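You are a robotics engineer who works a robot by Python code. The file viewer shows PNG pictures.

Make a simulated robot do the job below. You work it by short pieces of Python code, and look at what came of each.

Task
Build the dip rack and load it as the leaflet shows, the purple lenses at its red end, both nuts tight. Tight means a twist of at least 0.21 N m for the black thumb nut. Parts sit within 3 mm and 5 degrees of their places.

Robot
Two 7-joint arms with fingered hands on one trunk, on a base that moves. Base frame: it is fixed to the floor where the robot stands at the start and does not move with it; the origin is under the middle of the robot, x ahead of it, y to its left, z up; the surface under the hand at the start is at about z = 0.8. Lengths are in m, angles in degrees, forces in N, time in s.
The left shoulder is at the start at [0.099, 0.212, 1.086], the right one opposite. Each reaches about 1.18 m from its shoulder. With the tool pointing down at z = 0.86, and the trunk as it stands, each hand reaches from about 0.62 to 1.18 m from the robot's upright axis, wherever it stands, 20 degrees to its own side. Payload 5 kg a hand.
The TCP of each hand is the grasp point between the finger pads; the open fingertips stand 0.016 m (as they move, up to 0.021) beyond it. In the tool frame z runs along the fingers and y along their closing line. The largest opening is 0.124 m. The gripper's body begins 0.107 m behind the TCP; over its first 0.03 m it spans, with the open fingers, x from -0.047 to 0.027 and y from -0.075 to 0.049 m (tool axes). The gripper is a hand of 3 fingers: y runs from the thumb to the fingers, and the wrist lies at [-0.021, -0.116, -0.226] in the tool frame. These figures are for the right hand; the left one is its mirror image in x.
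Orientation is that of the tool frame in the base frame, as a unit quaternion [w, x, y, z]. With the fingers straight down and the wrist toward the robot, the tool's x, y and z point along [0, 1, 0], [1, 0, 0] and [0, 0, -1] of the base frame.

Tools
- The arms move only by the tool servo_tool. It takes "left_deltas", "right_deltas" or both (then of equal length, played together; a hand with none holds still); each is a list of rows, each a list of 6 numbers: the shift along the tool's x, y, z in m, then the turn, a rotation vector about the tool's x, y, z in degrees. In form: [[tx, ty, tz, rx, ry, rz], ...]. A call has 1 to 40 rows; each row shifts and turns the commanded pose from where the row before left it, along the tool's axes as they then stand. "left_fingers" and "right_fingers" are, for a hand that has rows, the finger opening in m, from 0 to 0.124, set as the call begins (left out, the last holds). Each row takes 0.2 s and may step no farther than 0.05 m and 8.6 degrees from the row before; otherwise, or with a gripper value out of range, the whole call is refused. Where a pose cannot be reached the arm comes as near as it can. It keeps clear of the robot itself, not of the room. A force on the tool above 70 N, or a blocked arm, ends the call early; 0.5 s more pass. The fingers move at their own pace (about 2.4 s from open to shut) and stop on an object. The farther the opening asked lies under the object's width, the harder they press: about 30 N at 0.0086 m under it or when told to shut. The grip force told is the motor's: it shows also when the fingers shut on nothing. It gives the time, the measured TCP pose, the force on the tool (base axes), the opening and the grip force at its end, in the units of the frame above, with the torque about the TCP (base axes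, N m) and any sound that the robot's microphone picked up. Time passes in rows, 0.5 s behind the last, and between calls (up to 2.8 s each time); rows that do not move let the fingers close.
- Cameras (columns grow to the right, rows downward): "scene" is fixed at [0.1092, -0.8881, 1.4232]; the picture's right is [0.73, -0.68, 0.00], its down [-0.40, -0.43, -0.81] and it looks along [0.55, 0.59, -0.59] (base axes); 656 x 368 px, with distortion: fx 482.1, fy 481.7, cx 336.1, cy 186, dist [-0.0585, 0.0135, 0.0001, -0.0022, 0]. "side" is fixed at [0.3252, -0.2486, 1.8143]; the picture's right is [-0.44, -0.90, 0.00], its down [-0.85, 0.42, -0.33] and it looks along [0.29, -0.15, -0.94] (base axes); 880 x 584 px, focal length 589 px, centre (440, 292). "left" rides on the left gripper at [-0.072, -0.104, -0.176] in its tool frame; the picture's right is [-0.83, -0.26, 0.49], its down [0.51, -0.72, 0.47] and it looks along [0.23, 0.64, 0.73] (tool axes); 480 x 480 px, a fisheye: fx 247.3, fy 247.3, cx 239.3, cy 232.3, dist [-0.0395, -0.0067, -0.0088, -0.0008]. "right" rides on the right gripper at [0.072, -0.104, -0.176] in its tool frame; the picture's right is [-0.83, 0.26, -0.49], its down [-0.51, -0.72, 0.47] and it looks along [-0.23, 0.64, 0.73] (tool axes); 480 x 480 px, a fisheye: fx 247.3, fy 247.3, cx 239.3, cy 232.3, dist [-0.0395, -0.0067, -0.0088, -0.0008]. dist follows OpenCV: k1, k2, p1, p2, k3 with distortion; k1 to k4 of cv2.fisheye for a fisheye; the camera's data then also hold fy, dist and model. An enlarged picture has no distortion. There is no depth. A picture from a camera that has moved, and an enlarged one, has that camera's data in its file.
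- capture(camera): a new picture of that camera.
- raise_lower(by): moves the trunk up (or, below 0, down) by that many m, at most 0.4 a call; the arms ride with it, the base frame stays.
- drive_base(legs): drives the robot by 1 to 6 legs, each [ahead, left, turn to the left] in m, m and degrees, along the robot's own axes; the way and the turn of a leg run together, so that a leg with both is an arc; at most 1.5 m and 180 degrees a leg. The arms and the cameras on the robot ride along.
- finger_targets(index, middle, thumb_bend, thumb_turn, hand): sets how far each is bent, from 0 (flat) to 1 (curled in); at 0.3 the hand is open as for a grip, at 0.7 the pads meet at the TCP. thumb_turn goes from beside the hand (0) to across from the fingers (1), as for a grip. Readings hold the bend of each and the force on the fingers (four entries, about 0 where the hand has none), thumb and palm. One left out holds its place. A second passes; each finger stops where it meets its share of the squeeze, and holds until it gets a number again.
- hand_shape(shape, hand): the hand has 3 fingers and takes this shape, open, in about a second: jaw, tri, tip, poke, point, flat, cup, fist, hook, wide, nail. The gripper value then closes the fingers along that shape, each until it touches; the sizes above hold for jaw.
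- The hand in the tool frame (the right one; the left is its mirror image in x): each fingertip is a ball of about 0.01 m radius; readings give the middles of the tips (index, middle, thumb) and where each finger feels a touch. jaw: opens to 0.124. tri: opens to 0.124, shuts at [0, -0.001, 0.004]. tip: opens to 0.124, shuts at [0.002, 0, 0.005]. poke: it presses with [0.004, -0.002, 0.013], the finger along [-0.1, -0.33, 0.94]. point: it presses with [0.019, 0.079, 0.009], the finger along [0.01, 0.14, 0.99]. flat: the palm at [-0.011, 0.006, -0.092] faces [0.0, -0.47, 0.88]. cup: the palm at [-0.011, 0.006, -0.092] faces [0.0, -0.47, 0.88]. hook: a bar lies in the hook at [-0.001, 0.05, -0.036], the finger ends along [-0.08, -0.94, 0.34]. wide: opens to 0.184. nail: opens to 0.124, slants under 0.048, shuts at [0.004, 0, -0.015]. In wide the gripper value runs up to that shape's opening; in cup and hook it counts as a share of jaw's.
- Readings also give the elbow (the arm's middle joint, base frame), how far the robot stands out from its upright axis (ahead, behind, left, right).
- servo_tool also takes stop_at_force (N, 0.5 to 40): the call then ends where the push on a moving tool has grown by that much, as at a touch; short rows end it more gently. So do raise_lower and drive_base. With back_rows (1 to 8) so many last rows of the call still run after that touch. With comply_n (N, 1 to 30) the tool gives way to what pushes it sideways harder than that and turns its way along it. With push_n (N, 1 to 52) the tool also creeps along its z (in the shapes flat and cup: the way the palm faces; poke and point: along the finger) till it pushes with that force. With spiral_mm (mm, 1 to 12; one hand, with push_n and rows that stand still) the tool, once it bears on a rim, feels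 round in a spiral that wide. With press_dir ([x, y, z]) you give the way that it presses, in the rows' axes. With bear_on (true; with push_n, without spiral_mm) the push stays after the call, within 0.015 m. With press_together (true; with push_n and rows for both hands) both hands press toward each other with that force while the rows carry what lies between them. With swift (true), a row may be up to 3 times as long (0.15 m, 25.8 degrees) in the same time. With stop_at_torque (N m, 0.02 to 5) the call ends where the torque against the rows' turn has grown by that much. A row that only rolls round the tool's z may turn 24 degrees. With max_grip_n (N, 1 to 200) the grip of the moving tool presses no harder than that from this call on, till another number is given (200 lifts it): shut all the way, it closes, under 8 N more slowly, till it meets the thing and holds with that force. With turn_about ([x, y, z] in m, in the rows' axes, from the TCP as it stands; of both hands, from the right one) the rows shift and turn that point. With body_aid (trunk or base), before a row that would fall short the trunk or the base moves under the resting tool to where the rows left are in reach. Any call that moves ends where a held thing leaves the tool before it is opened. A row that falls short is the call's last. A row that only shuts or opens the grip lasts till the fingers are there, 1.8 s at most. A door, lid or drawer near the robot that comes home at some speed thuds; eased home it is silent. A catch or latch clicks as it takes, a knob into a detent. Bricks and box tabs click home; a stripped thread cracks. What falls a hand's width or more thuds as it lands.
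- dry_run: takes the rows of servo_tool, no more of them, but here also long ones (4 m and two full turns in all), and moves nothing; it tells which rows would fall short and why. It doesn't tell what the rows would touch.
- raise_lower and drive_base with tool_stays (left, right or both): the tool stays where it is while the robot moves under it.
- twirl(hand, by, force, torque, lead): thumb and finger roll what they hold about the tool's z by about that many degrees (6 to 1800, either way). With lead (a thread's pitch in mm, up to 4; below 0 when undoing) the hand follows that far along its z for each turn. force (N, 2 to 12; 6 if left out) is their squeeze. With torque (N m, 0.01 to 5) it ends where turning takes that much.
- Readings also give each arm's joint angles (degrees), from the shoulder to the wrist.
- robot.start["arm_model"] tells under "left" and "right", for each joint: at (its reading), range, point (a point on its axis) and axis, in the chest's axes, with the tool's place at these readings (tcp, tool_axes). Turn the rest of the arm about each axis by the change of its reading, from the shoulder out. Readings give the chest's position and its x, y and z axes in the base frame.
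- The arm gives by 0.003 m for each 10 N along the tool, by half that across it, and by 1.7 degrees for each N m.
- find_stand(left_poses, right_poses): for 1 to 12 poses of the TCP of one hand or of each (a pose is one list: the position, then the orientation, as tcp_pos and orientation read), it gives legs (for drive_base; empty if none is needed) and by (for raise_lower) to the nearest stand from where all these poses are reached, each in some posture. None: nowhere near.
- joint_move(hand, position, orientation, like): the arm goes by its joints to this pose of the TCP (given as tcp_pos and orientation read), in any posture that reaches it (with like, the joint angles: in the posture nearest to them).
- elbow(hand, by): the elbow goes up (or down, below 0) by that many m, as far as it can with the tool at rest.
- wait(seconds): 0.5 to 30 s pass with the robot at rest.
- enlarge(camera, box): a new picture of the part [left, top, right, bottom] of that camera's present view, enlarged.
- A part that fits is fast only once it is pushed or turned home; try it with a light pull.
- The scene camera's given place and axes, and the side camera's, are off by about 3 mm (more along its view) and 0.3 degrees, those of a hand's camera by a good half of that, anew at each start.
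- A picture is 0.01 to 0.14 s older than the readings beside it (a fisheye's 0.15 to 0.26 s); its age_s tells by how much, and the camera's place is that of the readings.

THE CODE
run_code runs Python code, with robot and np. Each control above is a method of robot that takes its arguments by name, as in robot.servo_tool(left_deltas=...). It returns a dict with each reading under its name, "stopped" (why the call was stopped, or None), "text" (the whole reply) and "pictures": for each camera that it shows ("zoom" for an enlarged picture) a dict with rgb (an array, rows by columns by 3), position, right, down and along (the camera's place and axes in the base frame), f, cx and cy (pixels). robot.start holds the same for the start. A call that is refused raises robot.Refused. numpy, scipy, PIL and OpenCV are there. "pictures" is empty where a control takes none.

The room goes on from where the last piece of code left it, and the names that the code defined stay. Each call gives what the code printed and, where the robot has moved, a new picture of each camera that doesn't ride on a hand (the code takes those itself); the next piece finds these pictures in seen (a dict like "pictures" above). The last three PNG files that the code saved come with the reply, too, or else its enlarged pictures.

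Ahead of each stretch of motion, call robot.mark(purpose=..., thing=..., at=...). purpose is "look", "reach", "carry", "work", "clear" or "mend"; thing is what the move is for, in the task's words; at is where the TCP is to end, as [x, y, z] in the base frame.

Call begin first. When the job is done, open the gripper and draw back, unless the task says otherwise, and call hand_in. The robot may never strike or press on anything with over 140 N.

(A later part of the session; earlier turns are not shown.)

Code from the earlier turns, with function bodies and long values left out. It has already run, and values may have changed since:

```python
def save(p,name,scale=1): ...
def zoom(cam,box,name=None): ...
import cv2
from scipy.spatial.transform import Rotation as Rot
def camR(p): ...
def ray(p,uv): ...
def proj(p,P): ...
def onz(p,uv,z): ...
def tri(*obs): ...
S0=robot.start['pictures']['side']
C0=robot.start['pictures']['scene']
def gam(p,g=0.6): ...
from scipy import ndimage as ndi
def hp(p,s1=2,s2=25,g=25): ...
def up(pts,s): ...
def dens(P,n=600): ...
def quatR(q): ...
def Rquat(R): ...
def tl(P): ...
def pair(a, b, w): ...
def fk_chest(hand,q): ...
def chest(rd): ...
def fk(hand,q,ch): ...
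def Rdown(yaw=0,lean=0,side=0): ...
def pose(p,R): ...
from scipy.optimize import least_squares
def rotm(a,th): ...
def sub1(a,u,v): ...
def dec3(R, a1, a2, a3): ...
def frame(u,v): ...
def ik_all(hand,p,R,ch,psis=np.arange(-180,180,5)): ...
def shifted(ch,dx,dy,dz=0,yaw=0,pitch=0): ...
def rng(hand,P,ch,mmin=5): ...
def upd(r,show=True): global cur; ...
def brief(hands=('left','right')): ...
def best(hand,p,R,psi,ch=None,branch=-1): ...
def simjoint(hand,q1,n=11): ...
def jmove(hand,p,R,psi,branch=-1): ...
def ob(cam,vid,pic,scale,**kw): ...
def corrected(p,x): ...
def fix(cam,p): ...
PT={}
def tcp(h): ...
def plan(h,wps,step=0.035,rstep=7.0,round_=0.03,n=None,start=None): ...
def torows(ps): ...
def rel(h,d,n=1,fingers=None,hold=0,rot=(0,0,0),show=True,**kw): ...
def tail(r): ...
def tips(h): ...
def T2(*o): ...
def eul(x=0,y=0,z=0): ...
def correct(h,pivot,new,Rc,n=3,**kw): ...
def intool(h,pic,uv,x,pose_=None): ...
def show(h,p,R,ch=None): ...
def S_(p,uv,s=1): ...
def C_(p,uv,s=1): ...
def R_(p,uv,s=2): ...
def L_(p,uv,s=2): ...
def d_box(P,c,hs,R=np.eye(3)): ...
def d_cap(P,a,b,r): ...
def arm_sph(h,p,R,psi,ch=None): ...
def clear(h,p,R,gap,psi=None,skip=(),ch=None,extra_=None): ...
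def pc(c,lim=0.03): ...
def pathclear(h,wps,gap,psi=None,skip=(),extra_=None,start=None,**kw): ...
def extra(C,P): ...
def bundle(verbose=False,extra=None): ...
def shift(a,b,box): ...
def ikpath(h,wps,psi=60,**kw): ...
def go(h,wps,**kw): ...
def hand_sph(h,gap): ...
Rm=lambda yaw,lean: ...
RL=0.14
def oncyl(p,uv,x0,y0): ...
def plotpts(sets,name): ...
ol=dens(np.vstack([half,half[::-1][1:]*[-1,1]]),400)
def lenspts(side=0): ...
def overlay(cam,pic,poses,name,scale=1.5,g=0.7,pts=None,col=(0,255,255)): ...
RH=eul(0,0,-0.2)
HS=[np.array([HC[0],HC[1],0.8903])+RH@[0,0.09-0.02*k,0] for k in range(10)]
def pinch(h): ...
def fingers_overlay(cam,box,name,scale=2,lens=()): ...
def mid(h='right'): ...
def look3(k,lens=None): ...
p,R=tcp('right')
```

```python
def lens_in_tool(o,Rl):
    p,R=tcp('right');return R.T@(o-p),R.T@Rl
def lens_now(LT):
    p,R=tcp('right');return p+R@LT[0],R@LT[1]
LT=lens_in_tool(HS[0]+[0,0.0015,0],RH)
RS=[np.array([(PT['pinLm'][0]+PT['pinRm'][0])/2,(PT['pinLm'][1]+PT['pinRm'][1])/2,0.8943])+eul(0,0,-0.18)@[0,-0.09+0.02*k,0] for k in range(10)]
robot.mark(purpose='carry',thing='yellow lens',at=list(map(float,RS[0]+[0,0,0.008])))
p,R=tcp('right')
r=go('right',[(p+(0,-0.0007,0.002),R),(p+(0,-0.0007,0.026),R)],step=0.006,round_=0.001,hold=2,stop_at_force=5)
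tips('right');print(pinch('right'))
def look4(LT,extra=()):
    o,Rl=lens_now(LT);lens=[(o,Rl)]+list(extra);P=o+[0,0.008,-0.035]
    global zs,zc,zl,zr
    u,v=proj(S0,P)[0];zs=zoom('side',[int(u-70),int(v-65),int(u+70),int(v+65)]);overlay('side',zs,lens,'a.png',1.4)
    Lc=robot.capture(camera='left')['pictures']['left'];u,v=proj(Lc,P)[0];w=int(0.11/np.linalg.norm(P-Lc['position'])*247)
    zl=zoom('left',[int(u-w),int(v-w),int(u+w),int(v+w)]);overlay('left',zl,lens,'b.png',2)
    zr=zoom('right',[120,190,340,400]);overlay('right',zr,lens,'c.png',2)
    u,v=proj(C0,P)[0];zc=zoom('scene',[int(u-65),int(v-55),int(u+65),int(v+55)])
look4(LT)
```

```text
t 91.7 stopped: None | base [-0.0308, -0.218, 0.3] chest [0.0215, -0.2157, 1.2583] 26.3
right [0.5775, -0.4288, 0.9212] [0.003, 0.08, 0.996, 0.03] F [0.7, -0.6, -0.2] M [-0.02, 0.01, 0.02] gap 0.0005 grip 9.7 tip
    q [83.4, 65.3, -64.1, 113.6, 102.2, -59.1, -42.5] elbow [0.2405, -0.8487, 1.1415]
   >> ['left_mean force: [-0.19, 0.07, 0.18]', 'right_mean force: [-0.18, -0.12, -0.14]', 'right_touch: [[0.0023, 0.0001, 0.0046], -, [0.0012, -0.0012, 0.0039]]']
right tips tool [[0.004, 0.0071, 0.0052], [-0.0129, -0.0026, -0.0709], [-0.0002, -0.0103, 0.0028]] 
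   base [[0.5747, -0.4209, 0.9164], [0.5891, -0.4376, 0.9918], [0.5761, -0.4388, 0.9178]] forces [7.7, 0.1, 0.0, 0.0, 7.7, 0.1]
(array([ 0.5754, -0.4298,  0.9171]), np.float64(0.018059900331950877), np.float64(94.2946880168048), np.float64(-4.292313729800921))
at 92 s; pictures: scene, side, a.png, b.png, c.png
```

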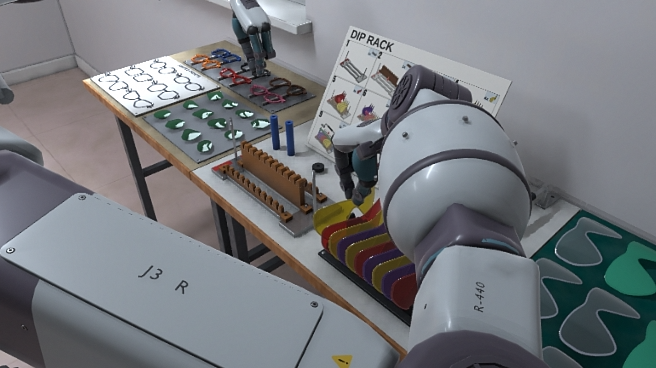

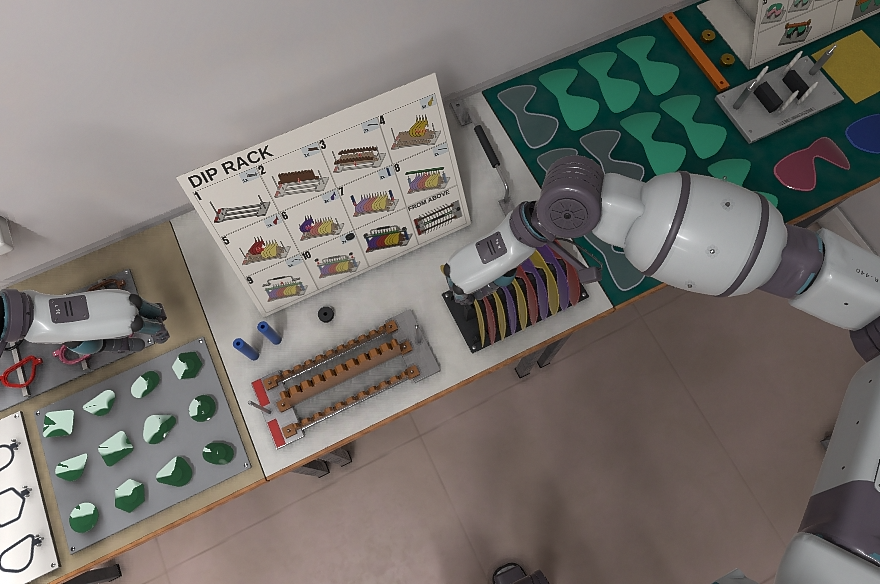

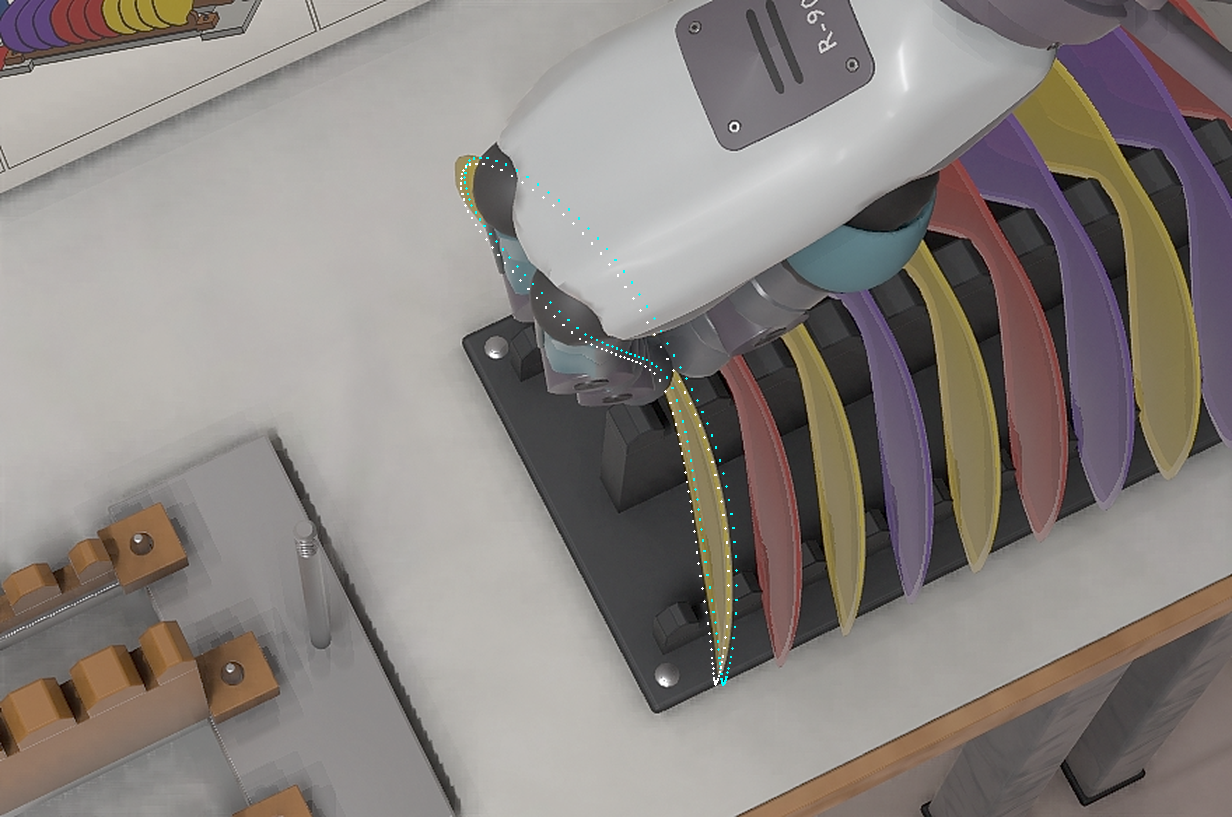

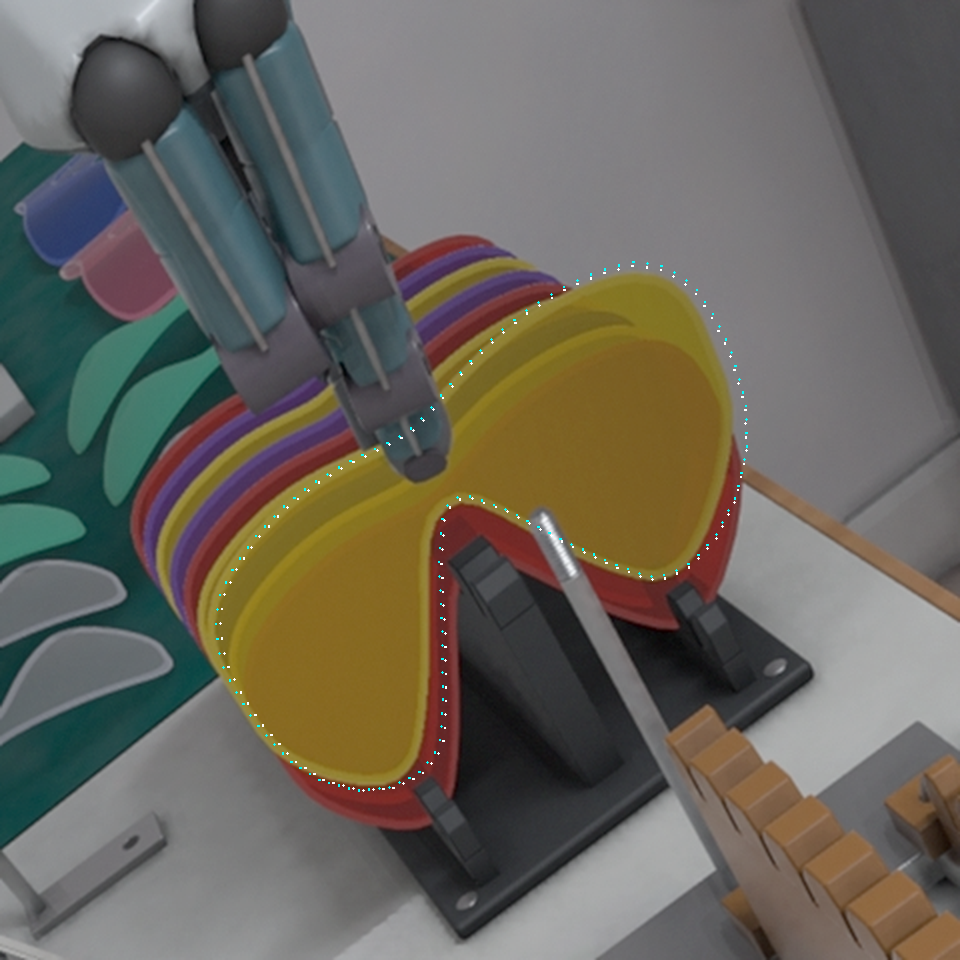

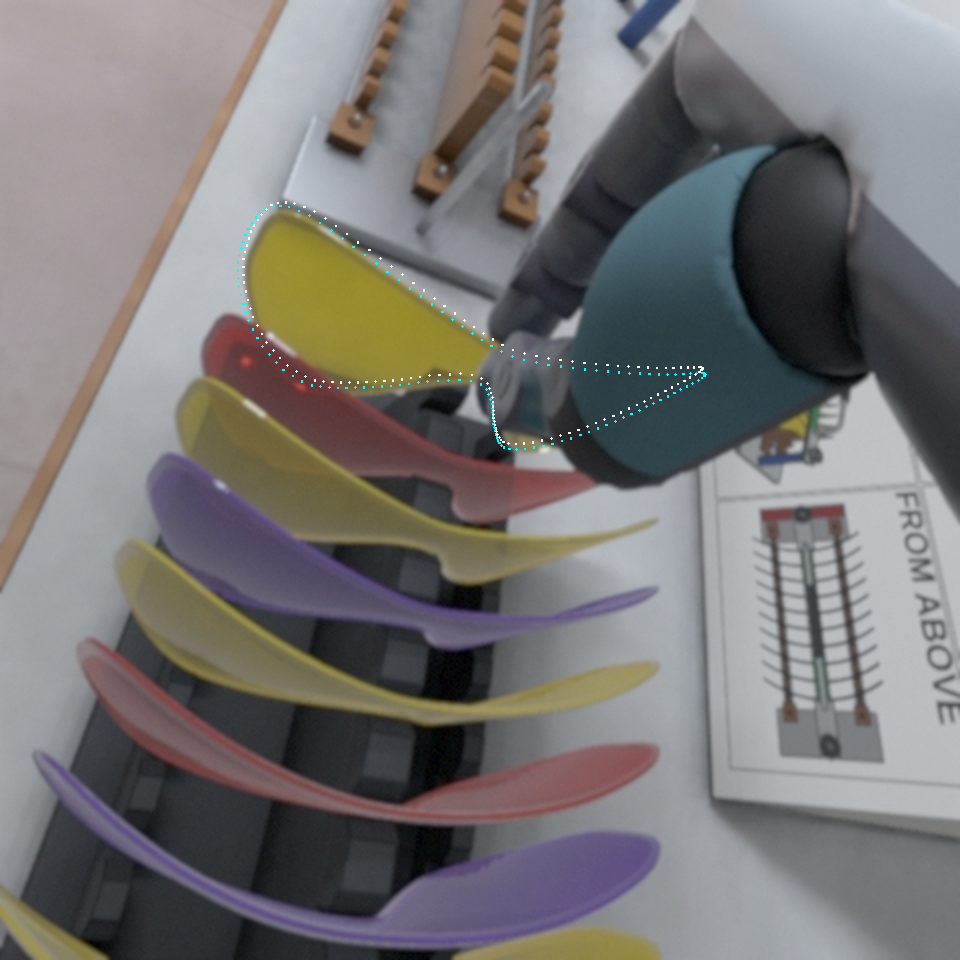

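```python
def cscore(rgb,col):
    hsv=cv2.cvtColor(cv2.GaussianBlur(rgb,(0,0),0.7),cv2.COLOR_RGB2HSV_FULL).astype(float);h=hsv[...,0]*360/256;s=hsv[...,1]/255;v=hsv[...,2]/255
    h0,w={'Y':(52,11),'R':(358,12),'P':(272,32)}[col];dh=(h-h0+180)%360-180
    return np.exp(-(dh/w)**4)*np.clip((s-0.12)/0.2,0,1)*np.clip((v-0.08)/0.08,0,1)
def fitlens(views,o,Rl,col,rng=(0.006,0.004,0.003,0.002,0.0015),prior=(0.004,4.0),verbose=True):
    SC=[cscore(p['rgb'],col) for c,p in views];FP=[fix(c,p) for c,p in views];Lp=lenspts(0)[::2];x=np.zeros(6);piv=np.array([0,0,0.])
    def pose_(x): return o+x[:3],Rot.from_rotvec(x[3:]).as_matrix()@Rl
    for rg in rng:
        oo,RR=pose_(x);M_=[]
        for vi,(sc,fp) in enumerate(zip(SC,FP)):
            P=oo+Lp@RR.T;uv=proj(fp,P);t=np.roll(uv,-1,0)-np.roll(uv,1,0);n=np.c_[t[:,1],-t[:,0]];n/=np.linalg.norm(n,axis=1)[:,None]+1e-9
            a=ol[::2,0]/RL;nrm=np.c_[-np.sin(a),np.cos(a),0*a]@RR.T;vd=P-fp['position'];dist=np.linalg.norm(vd,axis=1);vd/=dist[:,None]
            t3=np.roll(P,-1,0)-np.roll(P,1,0);inw=np.cross(t3,nrm);inw/=np.linalg.norm(inw,axis=1)[:,None]+1e-12
            c0=oo+np.array([0.04,0.006,-0.03])@RR.T;i0=np.argmin(np.abs(ol[:len(ol)//4:2,0]-0.04));sg=np.sign(inw[i0]@(c0-P[i0]));inw*=sg
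            din=proj(fp,P+0.001*inw)-uv;sgn=-np.sign(np.sum(din*n,1));n*=sgn[:,None]
            ppm=np.linalg.norm(proj(fp,P+0.001*np.cross(vd,t3)/(np.linalg.norm(np.cross(vd,t3),axis=1)[:,None]+1e-12))-uv,axis=1)
            th=np.abs(np.sum((proj(fp,P+0.0006*nrm)-uv)*n,1))
            for i in range(len(P)):
                H,W_=sc.shape
                if not(5<uv[i,0]<W_-5 and 5<uv[i,1]<H-5): continue
                m=max(3,rg*1000*ppm[i]);s=np.arange(-m-2,m+2.01,0.5);q=uv[i]+(s+th[i])[:,None]*n[i]
                v=ndi.map_coordinates(sc,[q[:,1],q[:,0]],order=1,mode='nearest');g=v[:-6]-v[6:];j=np.argmax(g*np.exp(-0.5*(s[3:-3]/(1.2*m))**2))
                if g[j]>0.4:
                    w=np.clip(g[max(0,j-3):j+4],0,None)**2;M_.append((vi,i,uv[i]+n[i]*(w@s[3:-3][max(0,j-3):j+4]/w.sum()),n[i],ppm[i]))
        V=np.array([m[0] for m in M_]);I=np.array([m[1] for m in M_]);Q=np.array([m[2] for m in M_]);N=np.array([m[3] for m in M_]);PP=np.array([m[4] for m in M_])
        def res(x):
            oo,RR=pose_(x);P=oo+Lp@RR.T;U=np.array([proj(fp,P) for fp in FP]);return np.r_[np.sum((U[V,I]-Q)*N,1)/PP/0.5,x[:3]/prior[0],x[3:]/np.radians(prior[1])]
        s=least_squares(res,x,x_scale=[.001]*3+[.02]*3,loss='cauchy');x=s.x
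    if verbose: print('fit n',np.bincount(V,minlength=len(views)),'med mm',[round(0.5*float(np.median(np.abs(s.fun[:-6][V==k]))),2) for k in range(len(views)) if (V==k).any()],'shift',(x[:3]*1000).round(1),'rot',np.degrees(x[3:]).round(1))
    return pose_(x)
def show3(pose_,extra=()):
    overlay('side',zs,[pose_]+list(extra),'a.png',1.2);overlay('left',zl,[pose_]+list(extra),'b.png',1.7);overlay('right',zr,[pose_]+list(extra),'c.png',1.7)
print((proj(fix('left',zl),[PT[k] for k in('scLf','scLn','rodR','hdN')])+.5)*2)
po=fitlens([('side',zs),('left',zl),('right',zr),('scene',zc)],*lens_now(LT),'Y');show3(po)
```

```text
[[470.0457 903.3636]
 [779.2949 669.9876]
 [542.6173 518.5493]
 [134.2533 845.6981]]
fit n [109 171  92 101] med mm [0.19, 0.67, 0.64, 0.7] shift [1.2 0.8 1.8] rot [-1.5 -2.8  0.8]
at 92 s; pictures: a.png, b.png, c.png
```

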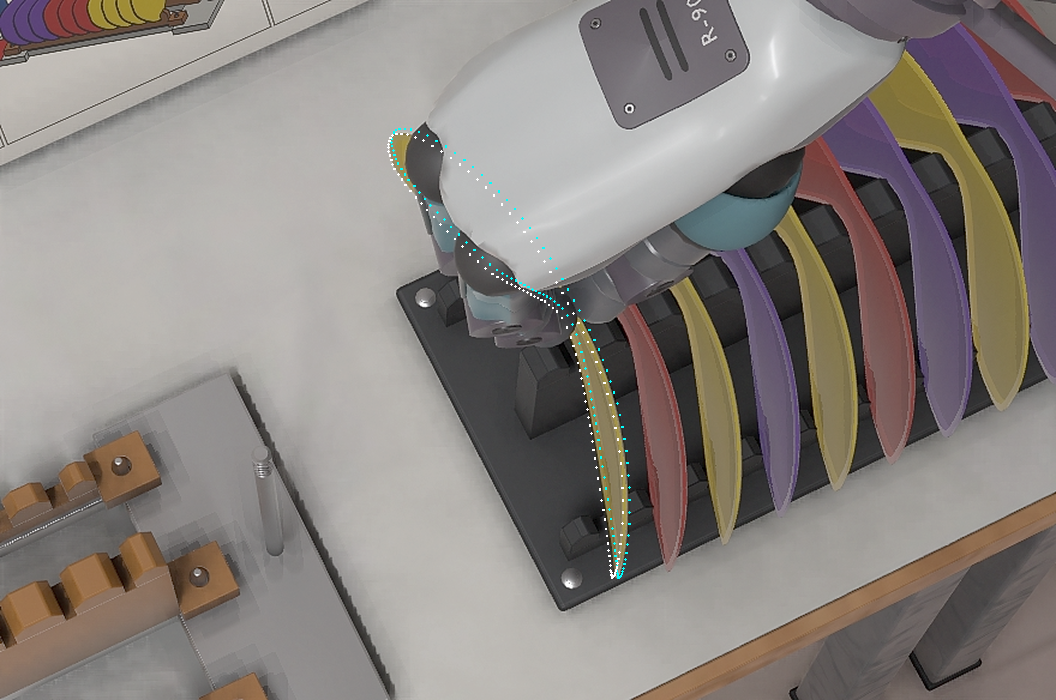

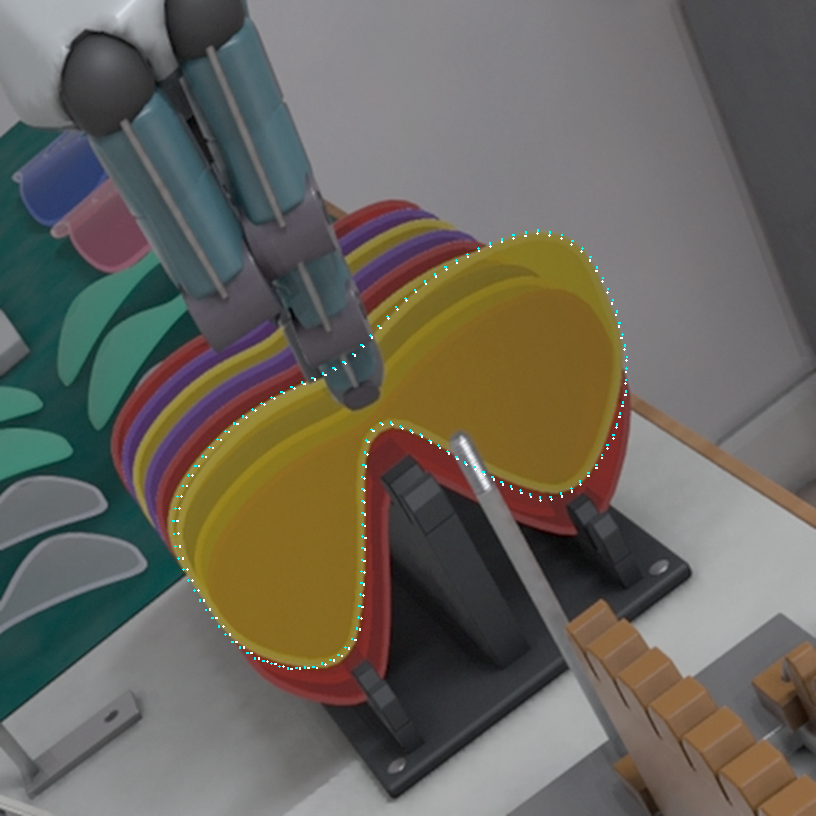

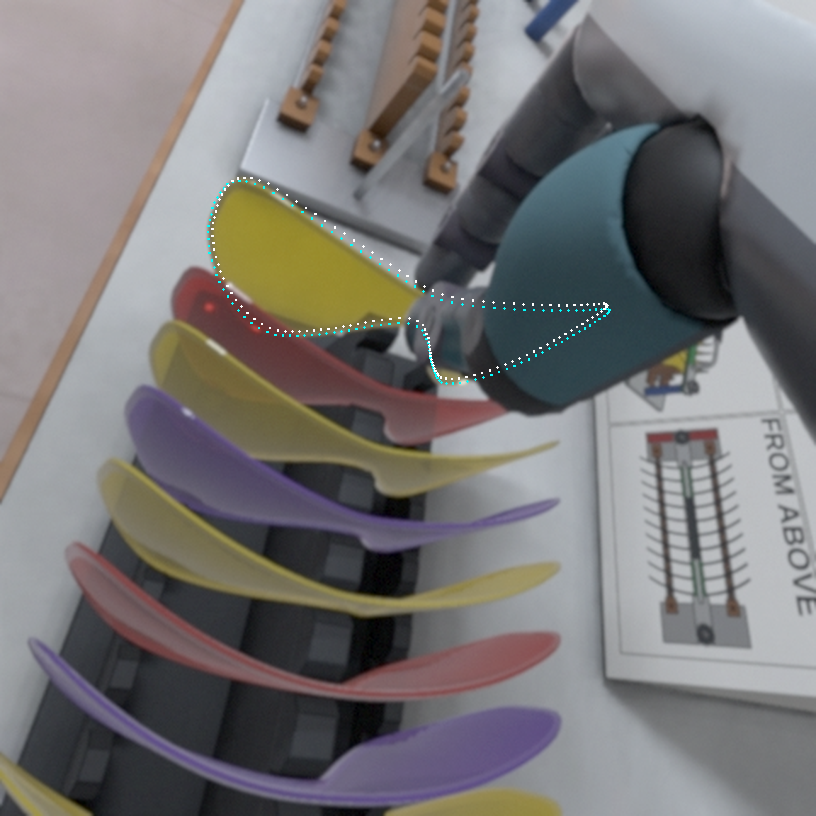

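```python
LT=lens_in_tool(*po);RR_=eul(0,0,-0.18)
def hand_for(LT,o,Rl):
    R=Rl@LT[1].T;return np.array(o)-R@LT[0],R
p,R=tcp('right')
ph,Rh=hand_for(LT,RS[0]+[0,0,0.023],RR_)
W=[(p+(0,0.002,0.055),R),(np.r_[ph[:2],0.976],Rh),(ph,Rh)]
r=go('right',W,step=0.025,round_=0.03,hold=2)
look4(LT)
po=fitlens([('side',zs),('left',zl),('right',zr),('scene',zc)],*lens_now(LT),'Y');show3(po)
def rep(po,k): print('vs slot',k,'mm',((po[0]-RS[k])*1000).round(1),'rot',np.degrees(Rot.from_matrix(po[1]@RR_.T).as_rotvec()).round(1))
rep(po,0)
```

```text
t 94.8 stopped: None | base [-0.0308, -0.2179, 0.3] chest [0.0203, -0.216, 1.2604] 26.1
right [0.5739, -0.2755, 0.9222] [-0.021, 0.089, 0.995, 0.041] F [0.2, -0.1, -0.7] M [-0.01, -0.01, 0.02] gap 0.0019 grip 9.9 tip
    q [86.8, 50.5, -68.3, 114.9, 90.5, -58.1, -23.0] elbow [0.3321, -0.7757, 1.0979]
   >> ['left_mean force: [-0.04, 0.03, -0.22]', 'right_mean force: [0.38, 0.19, -0.78]', 'right_touch: [[0.0023, 0.0006, 0.0042], -, [0.0015, -0.001, 0.0039]]']
fit n [ 97 190 102 177] med mm [0.27, 0.5, 0.52, 0.65] shift [ 1.   1.1 -0.1] rot [-1.   1.   0.2]
vs slot 0 mm [ 0.   0.6 24.5] rot [-1.   0.9  0. ]
at 95 s; pictures: scene, side, a.png, b.png, c.png
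```

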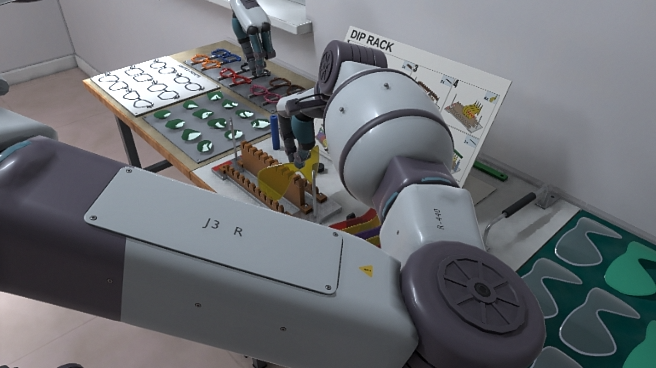

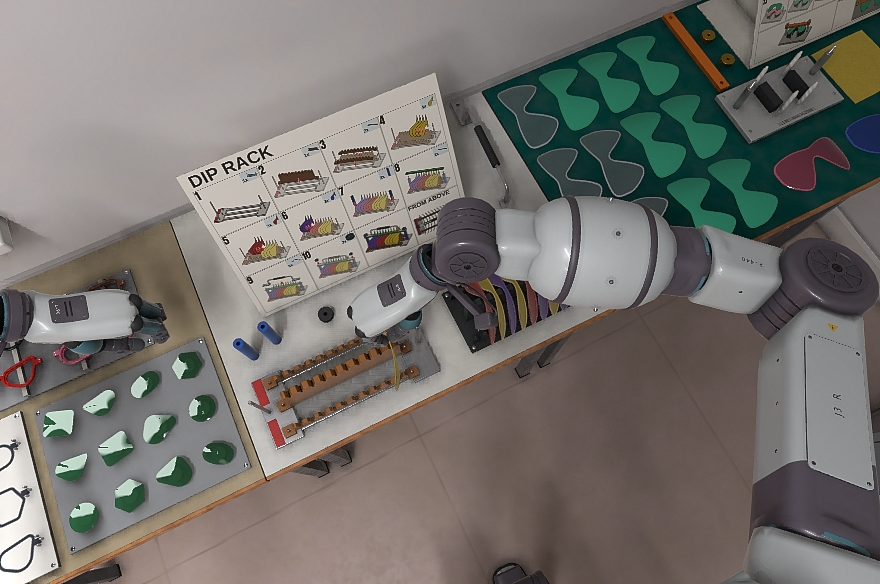

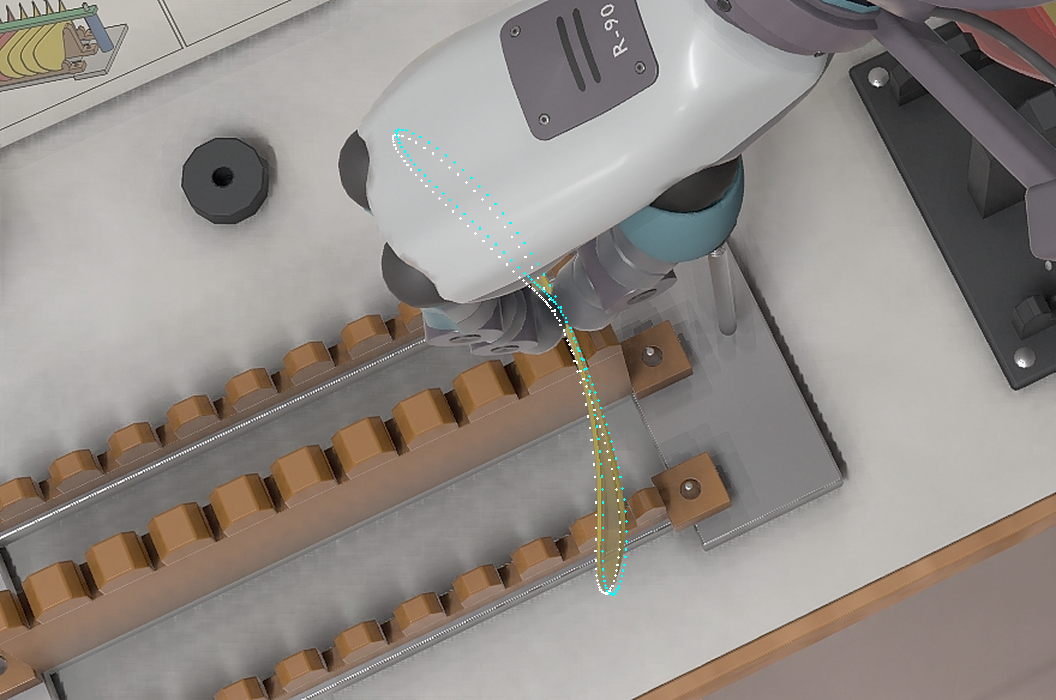

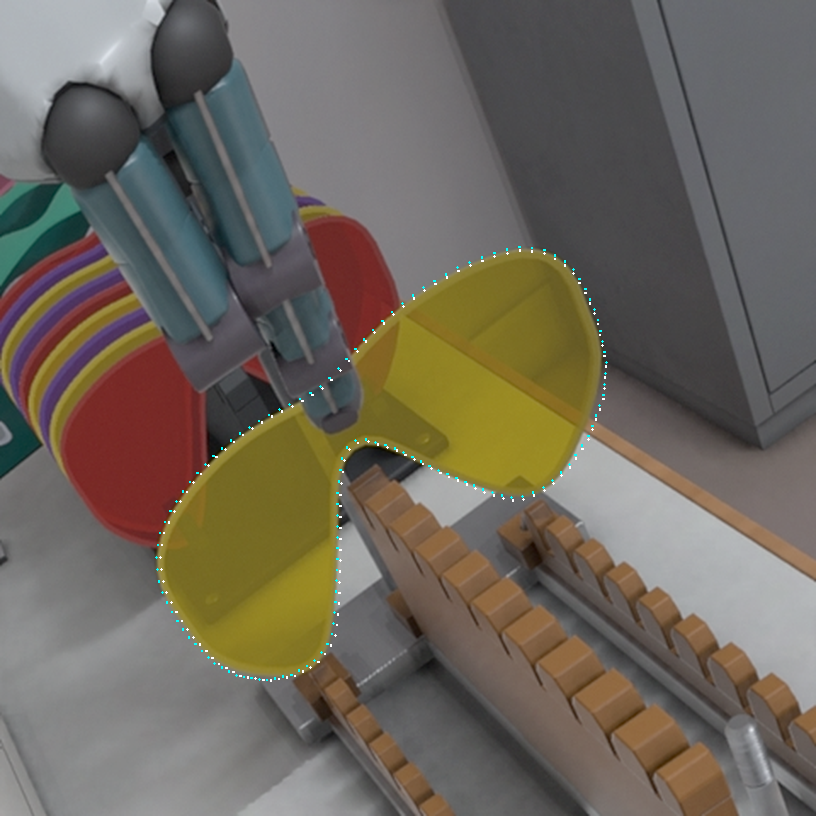

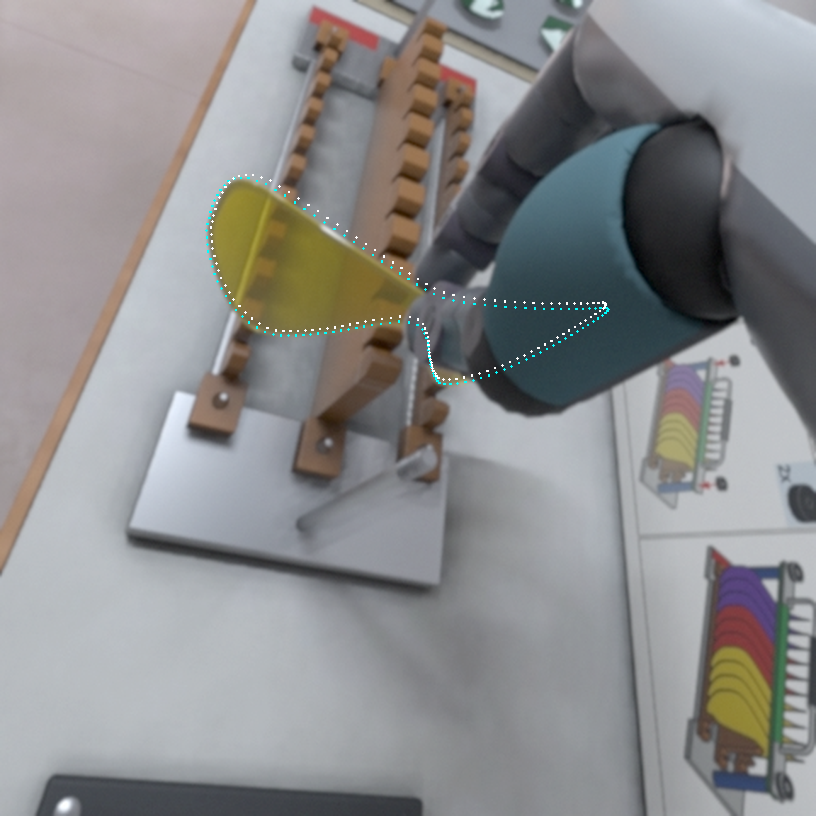

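```python
import inspect
LT=lens_in_tool(*po); print(LT[0]*1000)
look4(LT); brief()
```

```text
[1.13  0.652 3.557]
t 94.8 stopped: None | base [-0.0308, -0.2179, 0.3] chest [0.0203, -0.216, 1.2604] 26.1
left [0.7158, 0.0494, 0.969] [0.046, 0.998, -0.045, -0.002] F [0.2, 1.0, 0.8] M [-0.01, 0.02, -0.02] gap 0.0166 grip 0.1 tip
    q [105.6, 53.9, -82.3, 82.8, 124.0, -73.3, -73.3] elbow [0.3436, 0.3622, 1.1963]
right [0.5739, -0.2755, 0.9222] [-0.021, 0.089, 0.995, 0.041] F [0.2, -0.1, -0.7] M [-0.01, -0.01, 0.02] gap 0.0019 grip 9.9 tip
    q [86.8, 50.5, -68.3, 114.9, 90.5, -58.1, -23.0] elbow [0.3321, -0.7757, 1.0979]
at 95 s; pictures: a.png, b.png, c.png
```

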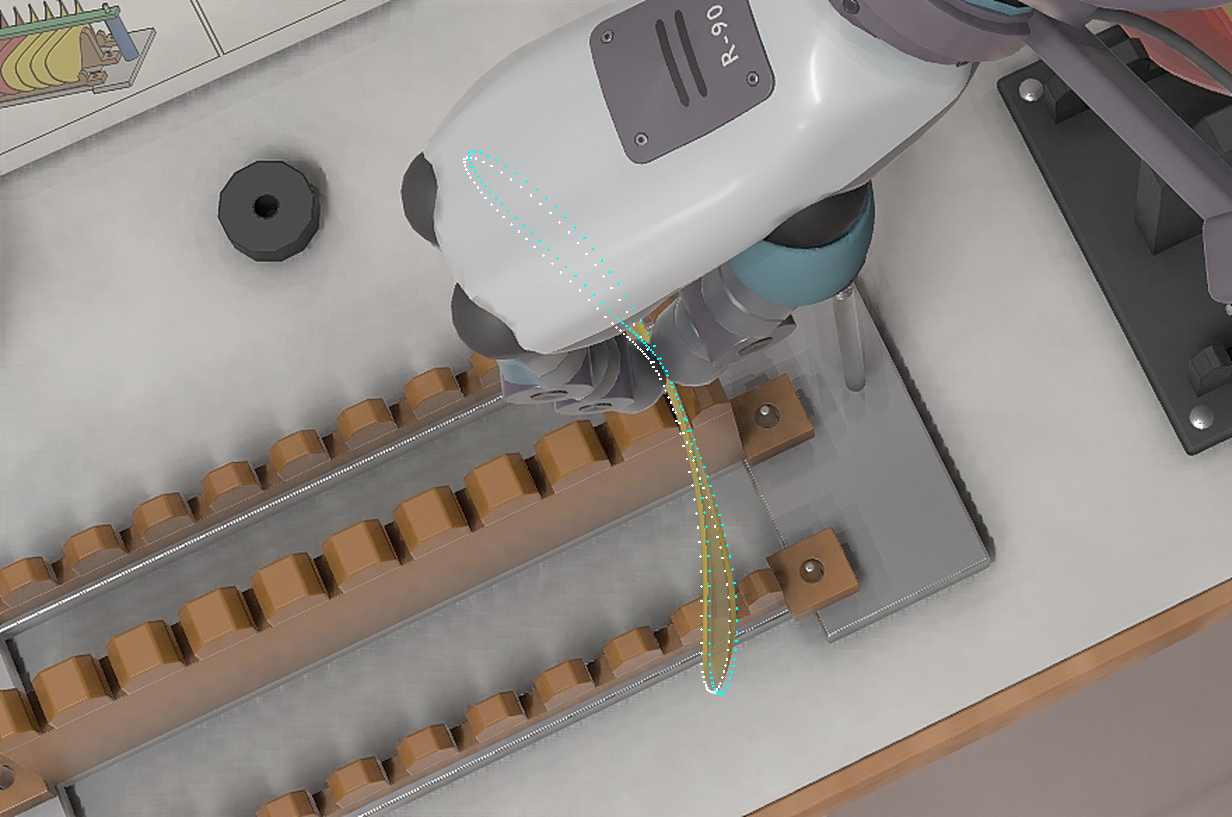

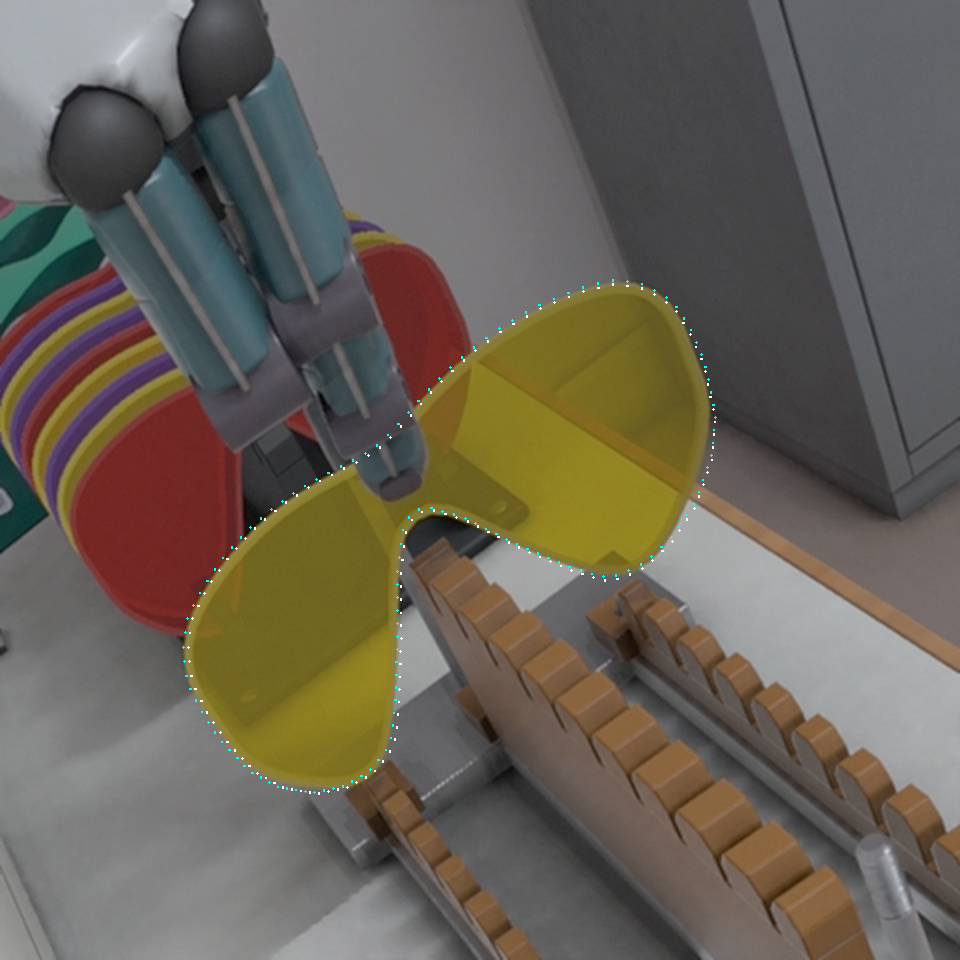

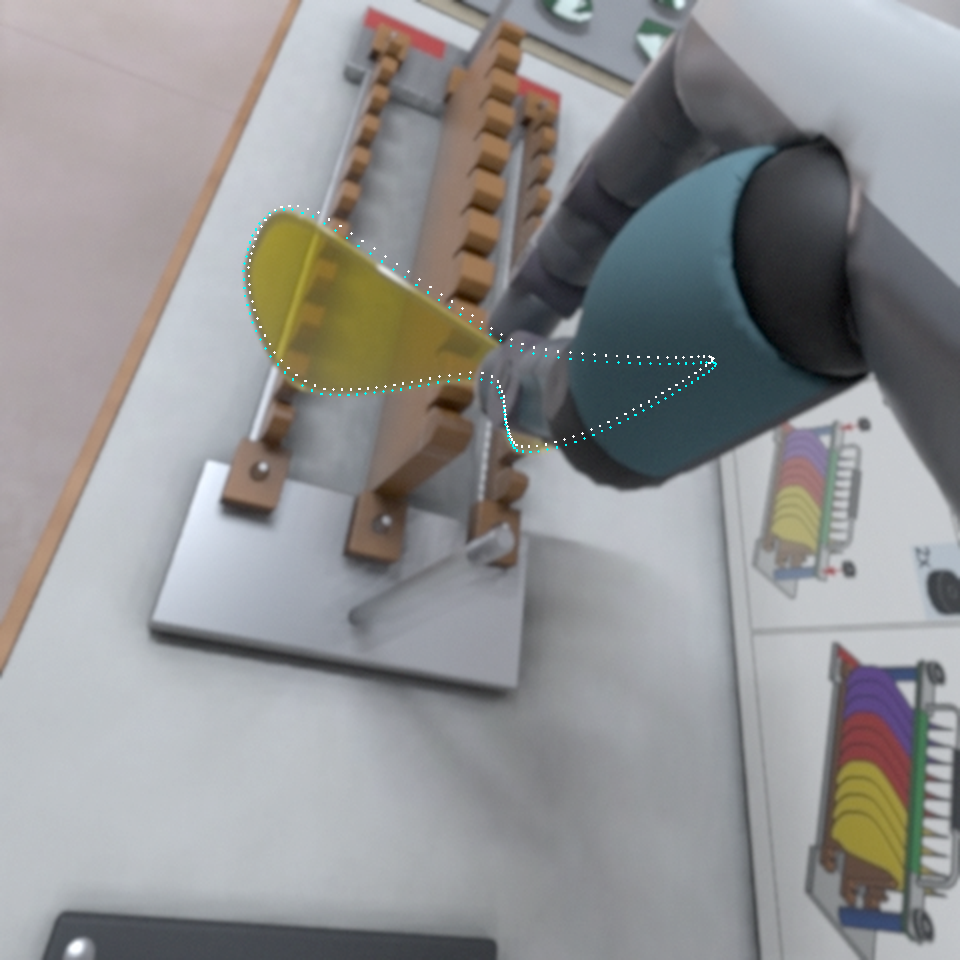

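```python
pt,Rt=hand_for(LT,RS[0]+[0,0,0.001],RR_)
print(pt, np.degrees(Rot.from_matrix(Rt@tcp('right')[1].T).as_rotvec()))
robot.mark(purpose='carry',thing='yellow lens',at=pt.tolist())
r=go('right',[(pt+[0,0,0.012],Rt),(pt,Rt)],n=6,stop_at_force=2.0,hold=2,round_=0.002)
tips('right')
look4(LT)
po=fitlens([('side',zs),('left',zl),('right',zr),('scene',zc)],*lens_now(LT),'Y');rep(po,0);show3(po)
```

```text
[ 0.5738 -0.2761  0.8987] [ 0.9568 -0.8849 -0.0309]
t 96.7 stopped: None | base [-0.0308, -0.218, 0.3] chest [0.0203, -0.2161, 1.2604] 26.1
right [0.5737, -0.2744, 0.8992] [-0.015, 0.088, 0.995, 0.051] F [0.1, -0.3, 1.1] M [0.03, 0.05, -0.01] gap 0.0025 grip 10.1 tip
    q [84.3, 50.9, -68.5, 114.7, 89.2, -55.5, -24.9] elbow [0.3248, -0.7794, 1.0895]
   >> ['left_mean force: [0.42, 0.15, 0.3]', 'right_mean force: [-0.32, 0.2, 0.95]', 'right_touch: [[0.0016, 0.0012, 0.0044], -, [0.0011, -0.0007, 0.0035]]']
right tips tool [[0.004, 0.0071, 0.0052], [-0.0129, -0.0026, -0.0709], [-0.0001, -0.0094, 0.0019]] 
   base [[0.5709, -0.2662, 0.8949], [0.5874, -0.2866, 0.9689], [0.5721, -0.2834, 0.8964]] forces [8.3, 0.1, 0.0, 0.0, 8.3, 0.0]
fit n [ 89 177 107 155] med mm [0.41, 0.36, 0.48, 0.48] shift [-0.6 -1.9  0.3] rot [ 0.8 -0.5  0. ]
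vs slot 0 mm [-0.7 -0.2  1.8] rot [ 0.9 -0.4  0.1]
at 97 s; pictures: scene, side, a.png, b.png, c.png
```

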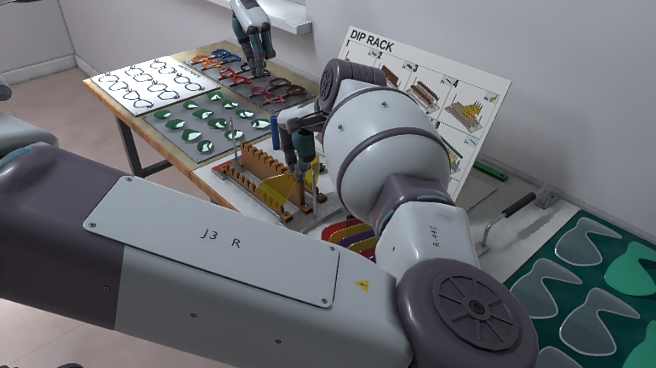

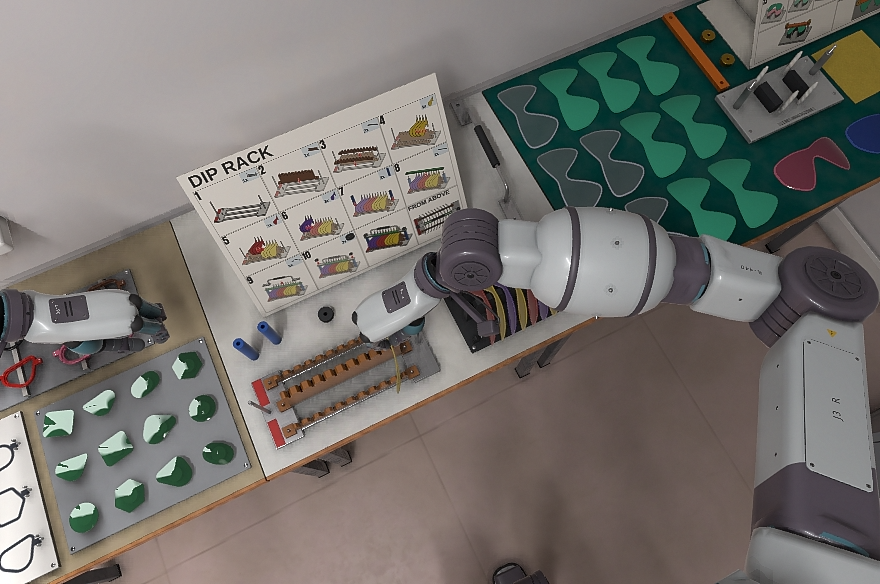

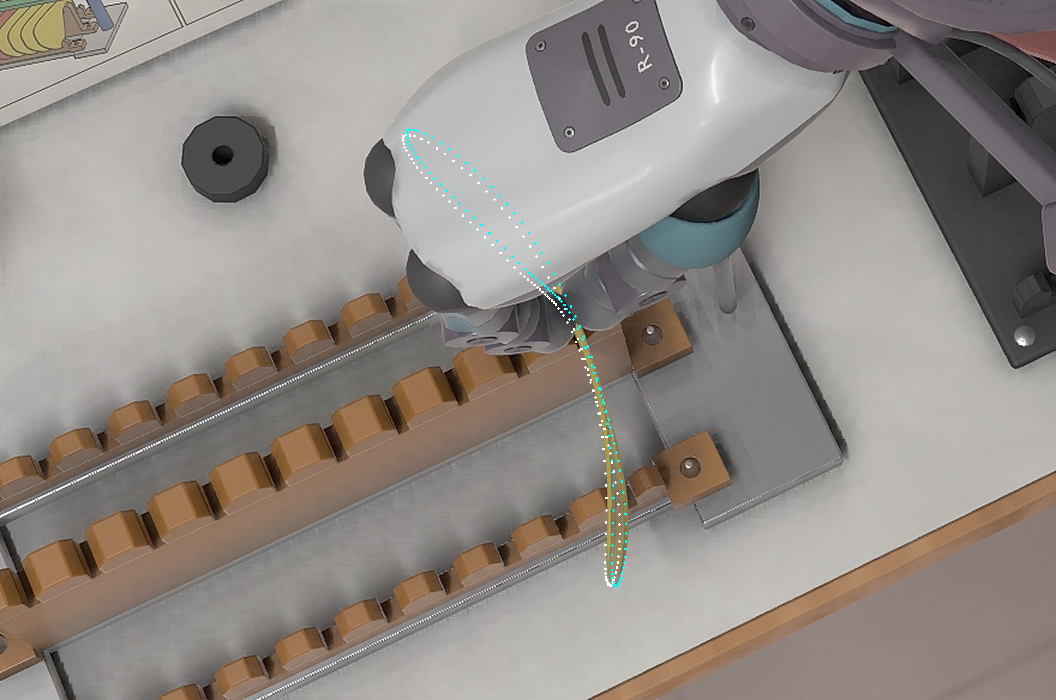

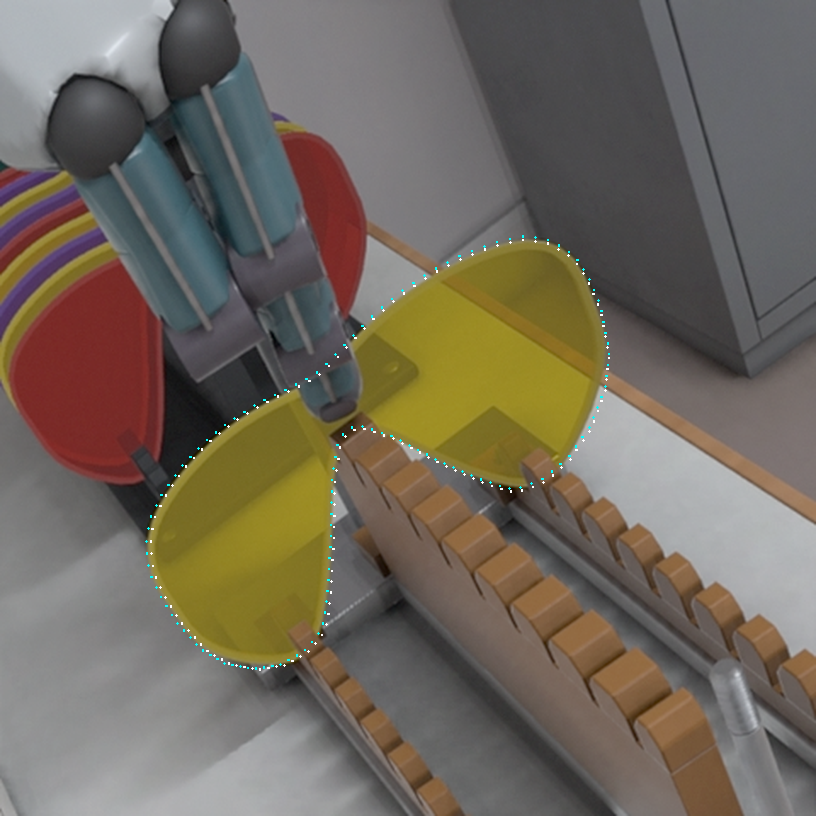

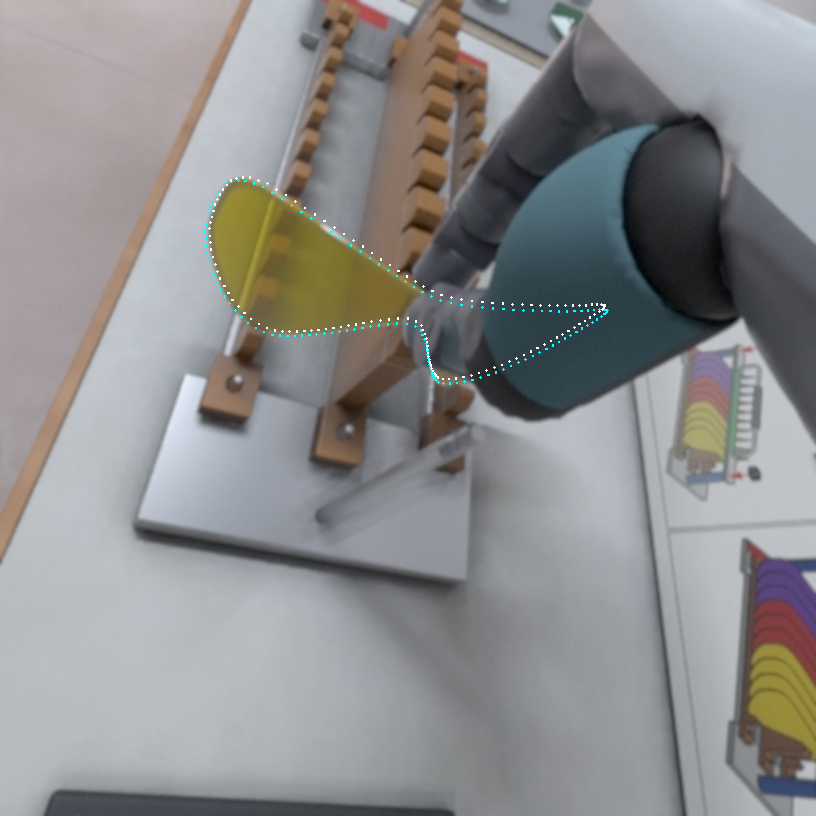

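```python
p,R=tcp('right')
robot.mark(purpose='clear',thing='yellow lens',at=(p+[0,0,0.02]).tolist())
rows=[[0.]*6]*2+torows([(p,R),(p+[0,0,0.008],R),(p+[0,0,0.022],R)])
r=robot.servo_tool(right_deltas=rows,right_fingers=0.007);upd(r,False);brief(['right']);tips('right')
def lookat(P,lens=()):
    global zs,zc,zl,zr
    P=np.array(P)+[0,0.008,-0.035];lens=list(lens)
    u,v=proj(S0,P)[0];zs=zoom('side',[int(u-70),int(v-65),int(u+70),int(v+65)]);overlay('side',zs,lens,'a.png',1.2)
    Lc=robot.capture(camera='left')['pictures']['left'];u,v=proj(Lc,P)[0];w=int(0.11/np.linalg.norm(P-Lc['position'])*247)
    zl=zoom('left',[int(u-w),int(v-w),int(u+w),int(v+w)]);overlay('left',zl,lens,'b.png',1.7)
    zr=zoom('right',[120,190,340,400]);overlay('right',zr,lens,'c.png',1.7)
    u,v=proj(C0,P)[0];zc=zoom('scene',[int(u-65),int(v-55),int(u+65),int(v+55)])
lookat(RS[0],[(RS[0],RR_)])
po=fitlens([('side',zs),('left',zl),('scene',zc)],RS[0],RR_,'Y');rep(po,0);show3(po)
```

```text
t 98.4 stopped: None | base [-0.0309, -0.218, 0.3] chest [0.0207, -0.2172, 1.2602] 26.2
right [0.5748, -0.2751, 0.9201] [-0.014, 0.088, 0.995, 0.05] F [0.5, -0.1, 0.1] M [0.01, 0.01, -0.03] gap 0.0083 grip 0.0 tip
    q [86.5, 51.2, -68.5, 115.4, 90.5, -56.4, -23.9] elbow [0.3309, -0.7793, 1.0996]
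right tips tool [[0.0036, 0.0128, 0.0051], [-0.0125, -0.0038, -0.0622], [0.0, -0.0131, 0.0033]] 
   base [[0.5734, -0.2614, 0.9164], [0.5876, -0.2873, 0.9811], [0.5724, -0.2876, 0.9155]] forces [0.0, 0.0, 0.1, 0.0, 0.0, 0.1]
fit n [118 185 164] med mm [0.28, 0.29, 0.62] shift [-0.7  1.6  2. ] rot [-2.  -0.3  0.2]
vs slot 0 mm [-0.7  1.6  2. ] rot [-2.  -0.3  0.2]
at 98 s; pictures: scene, side, a.png, b.png, c.png
```

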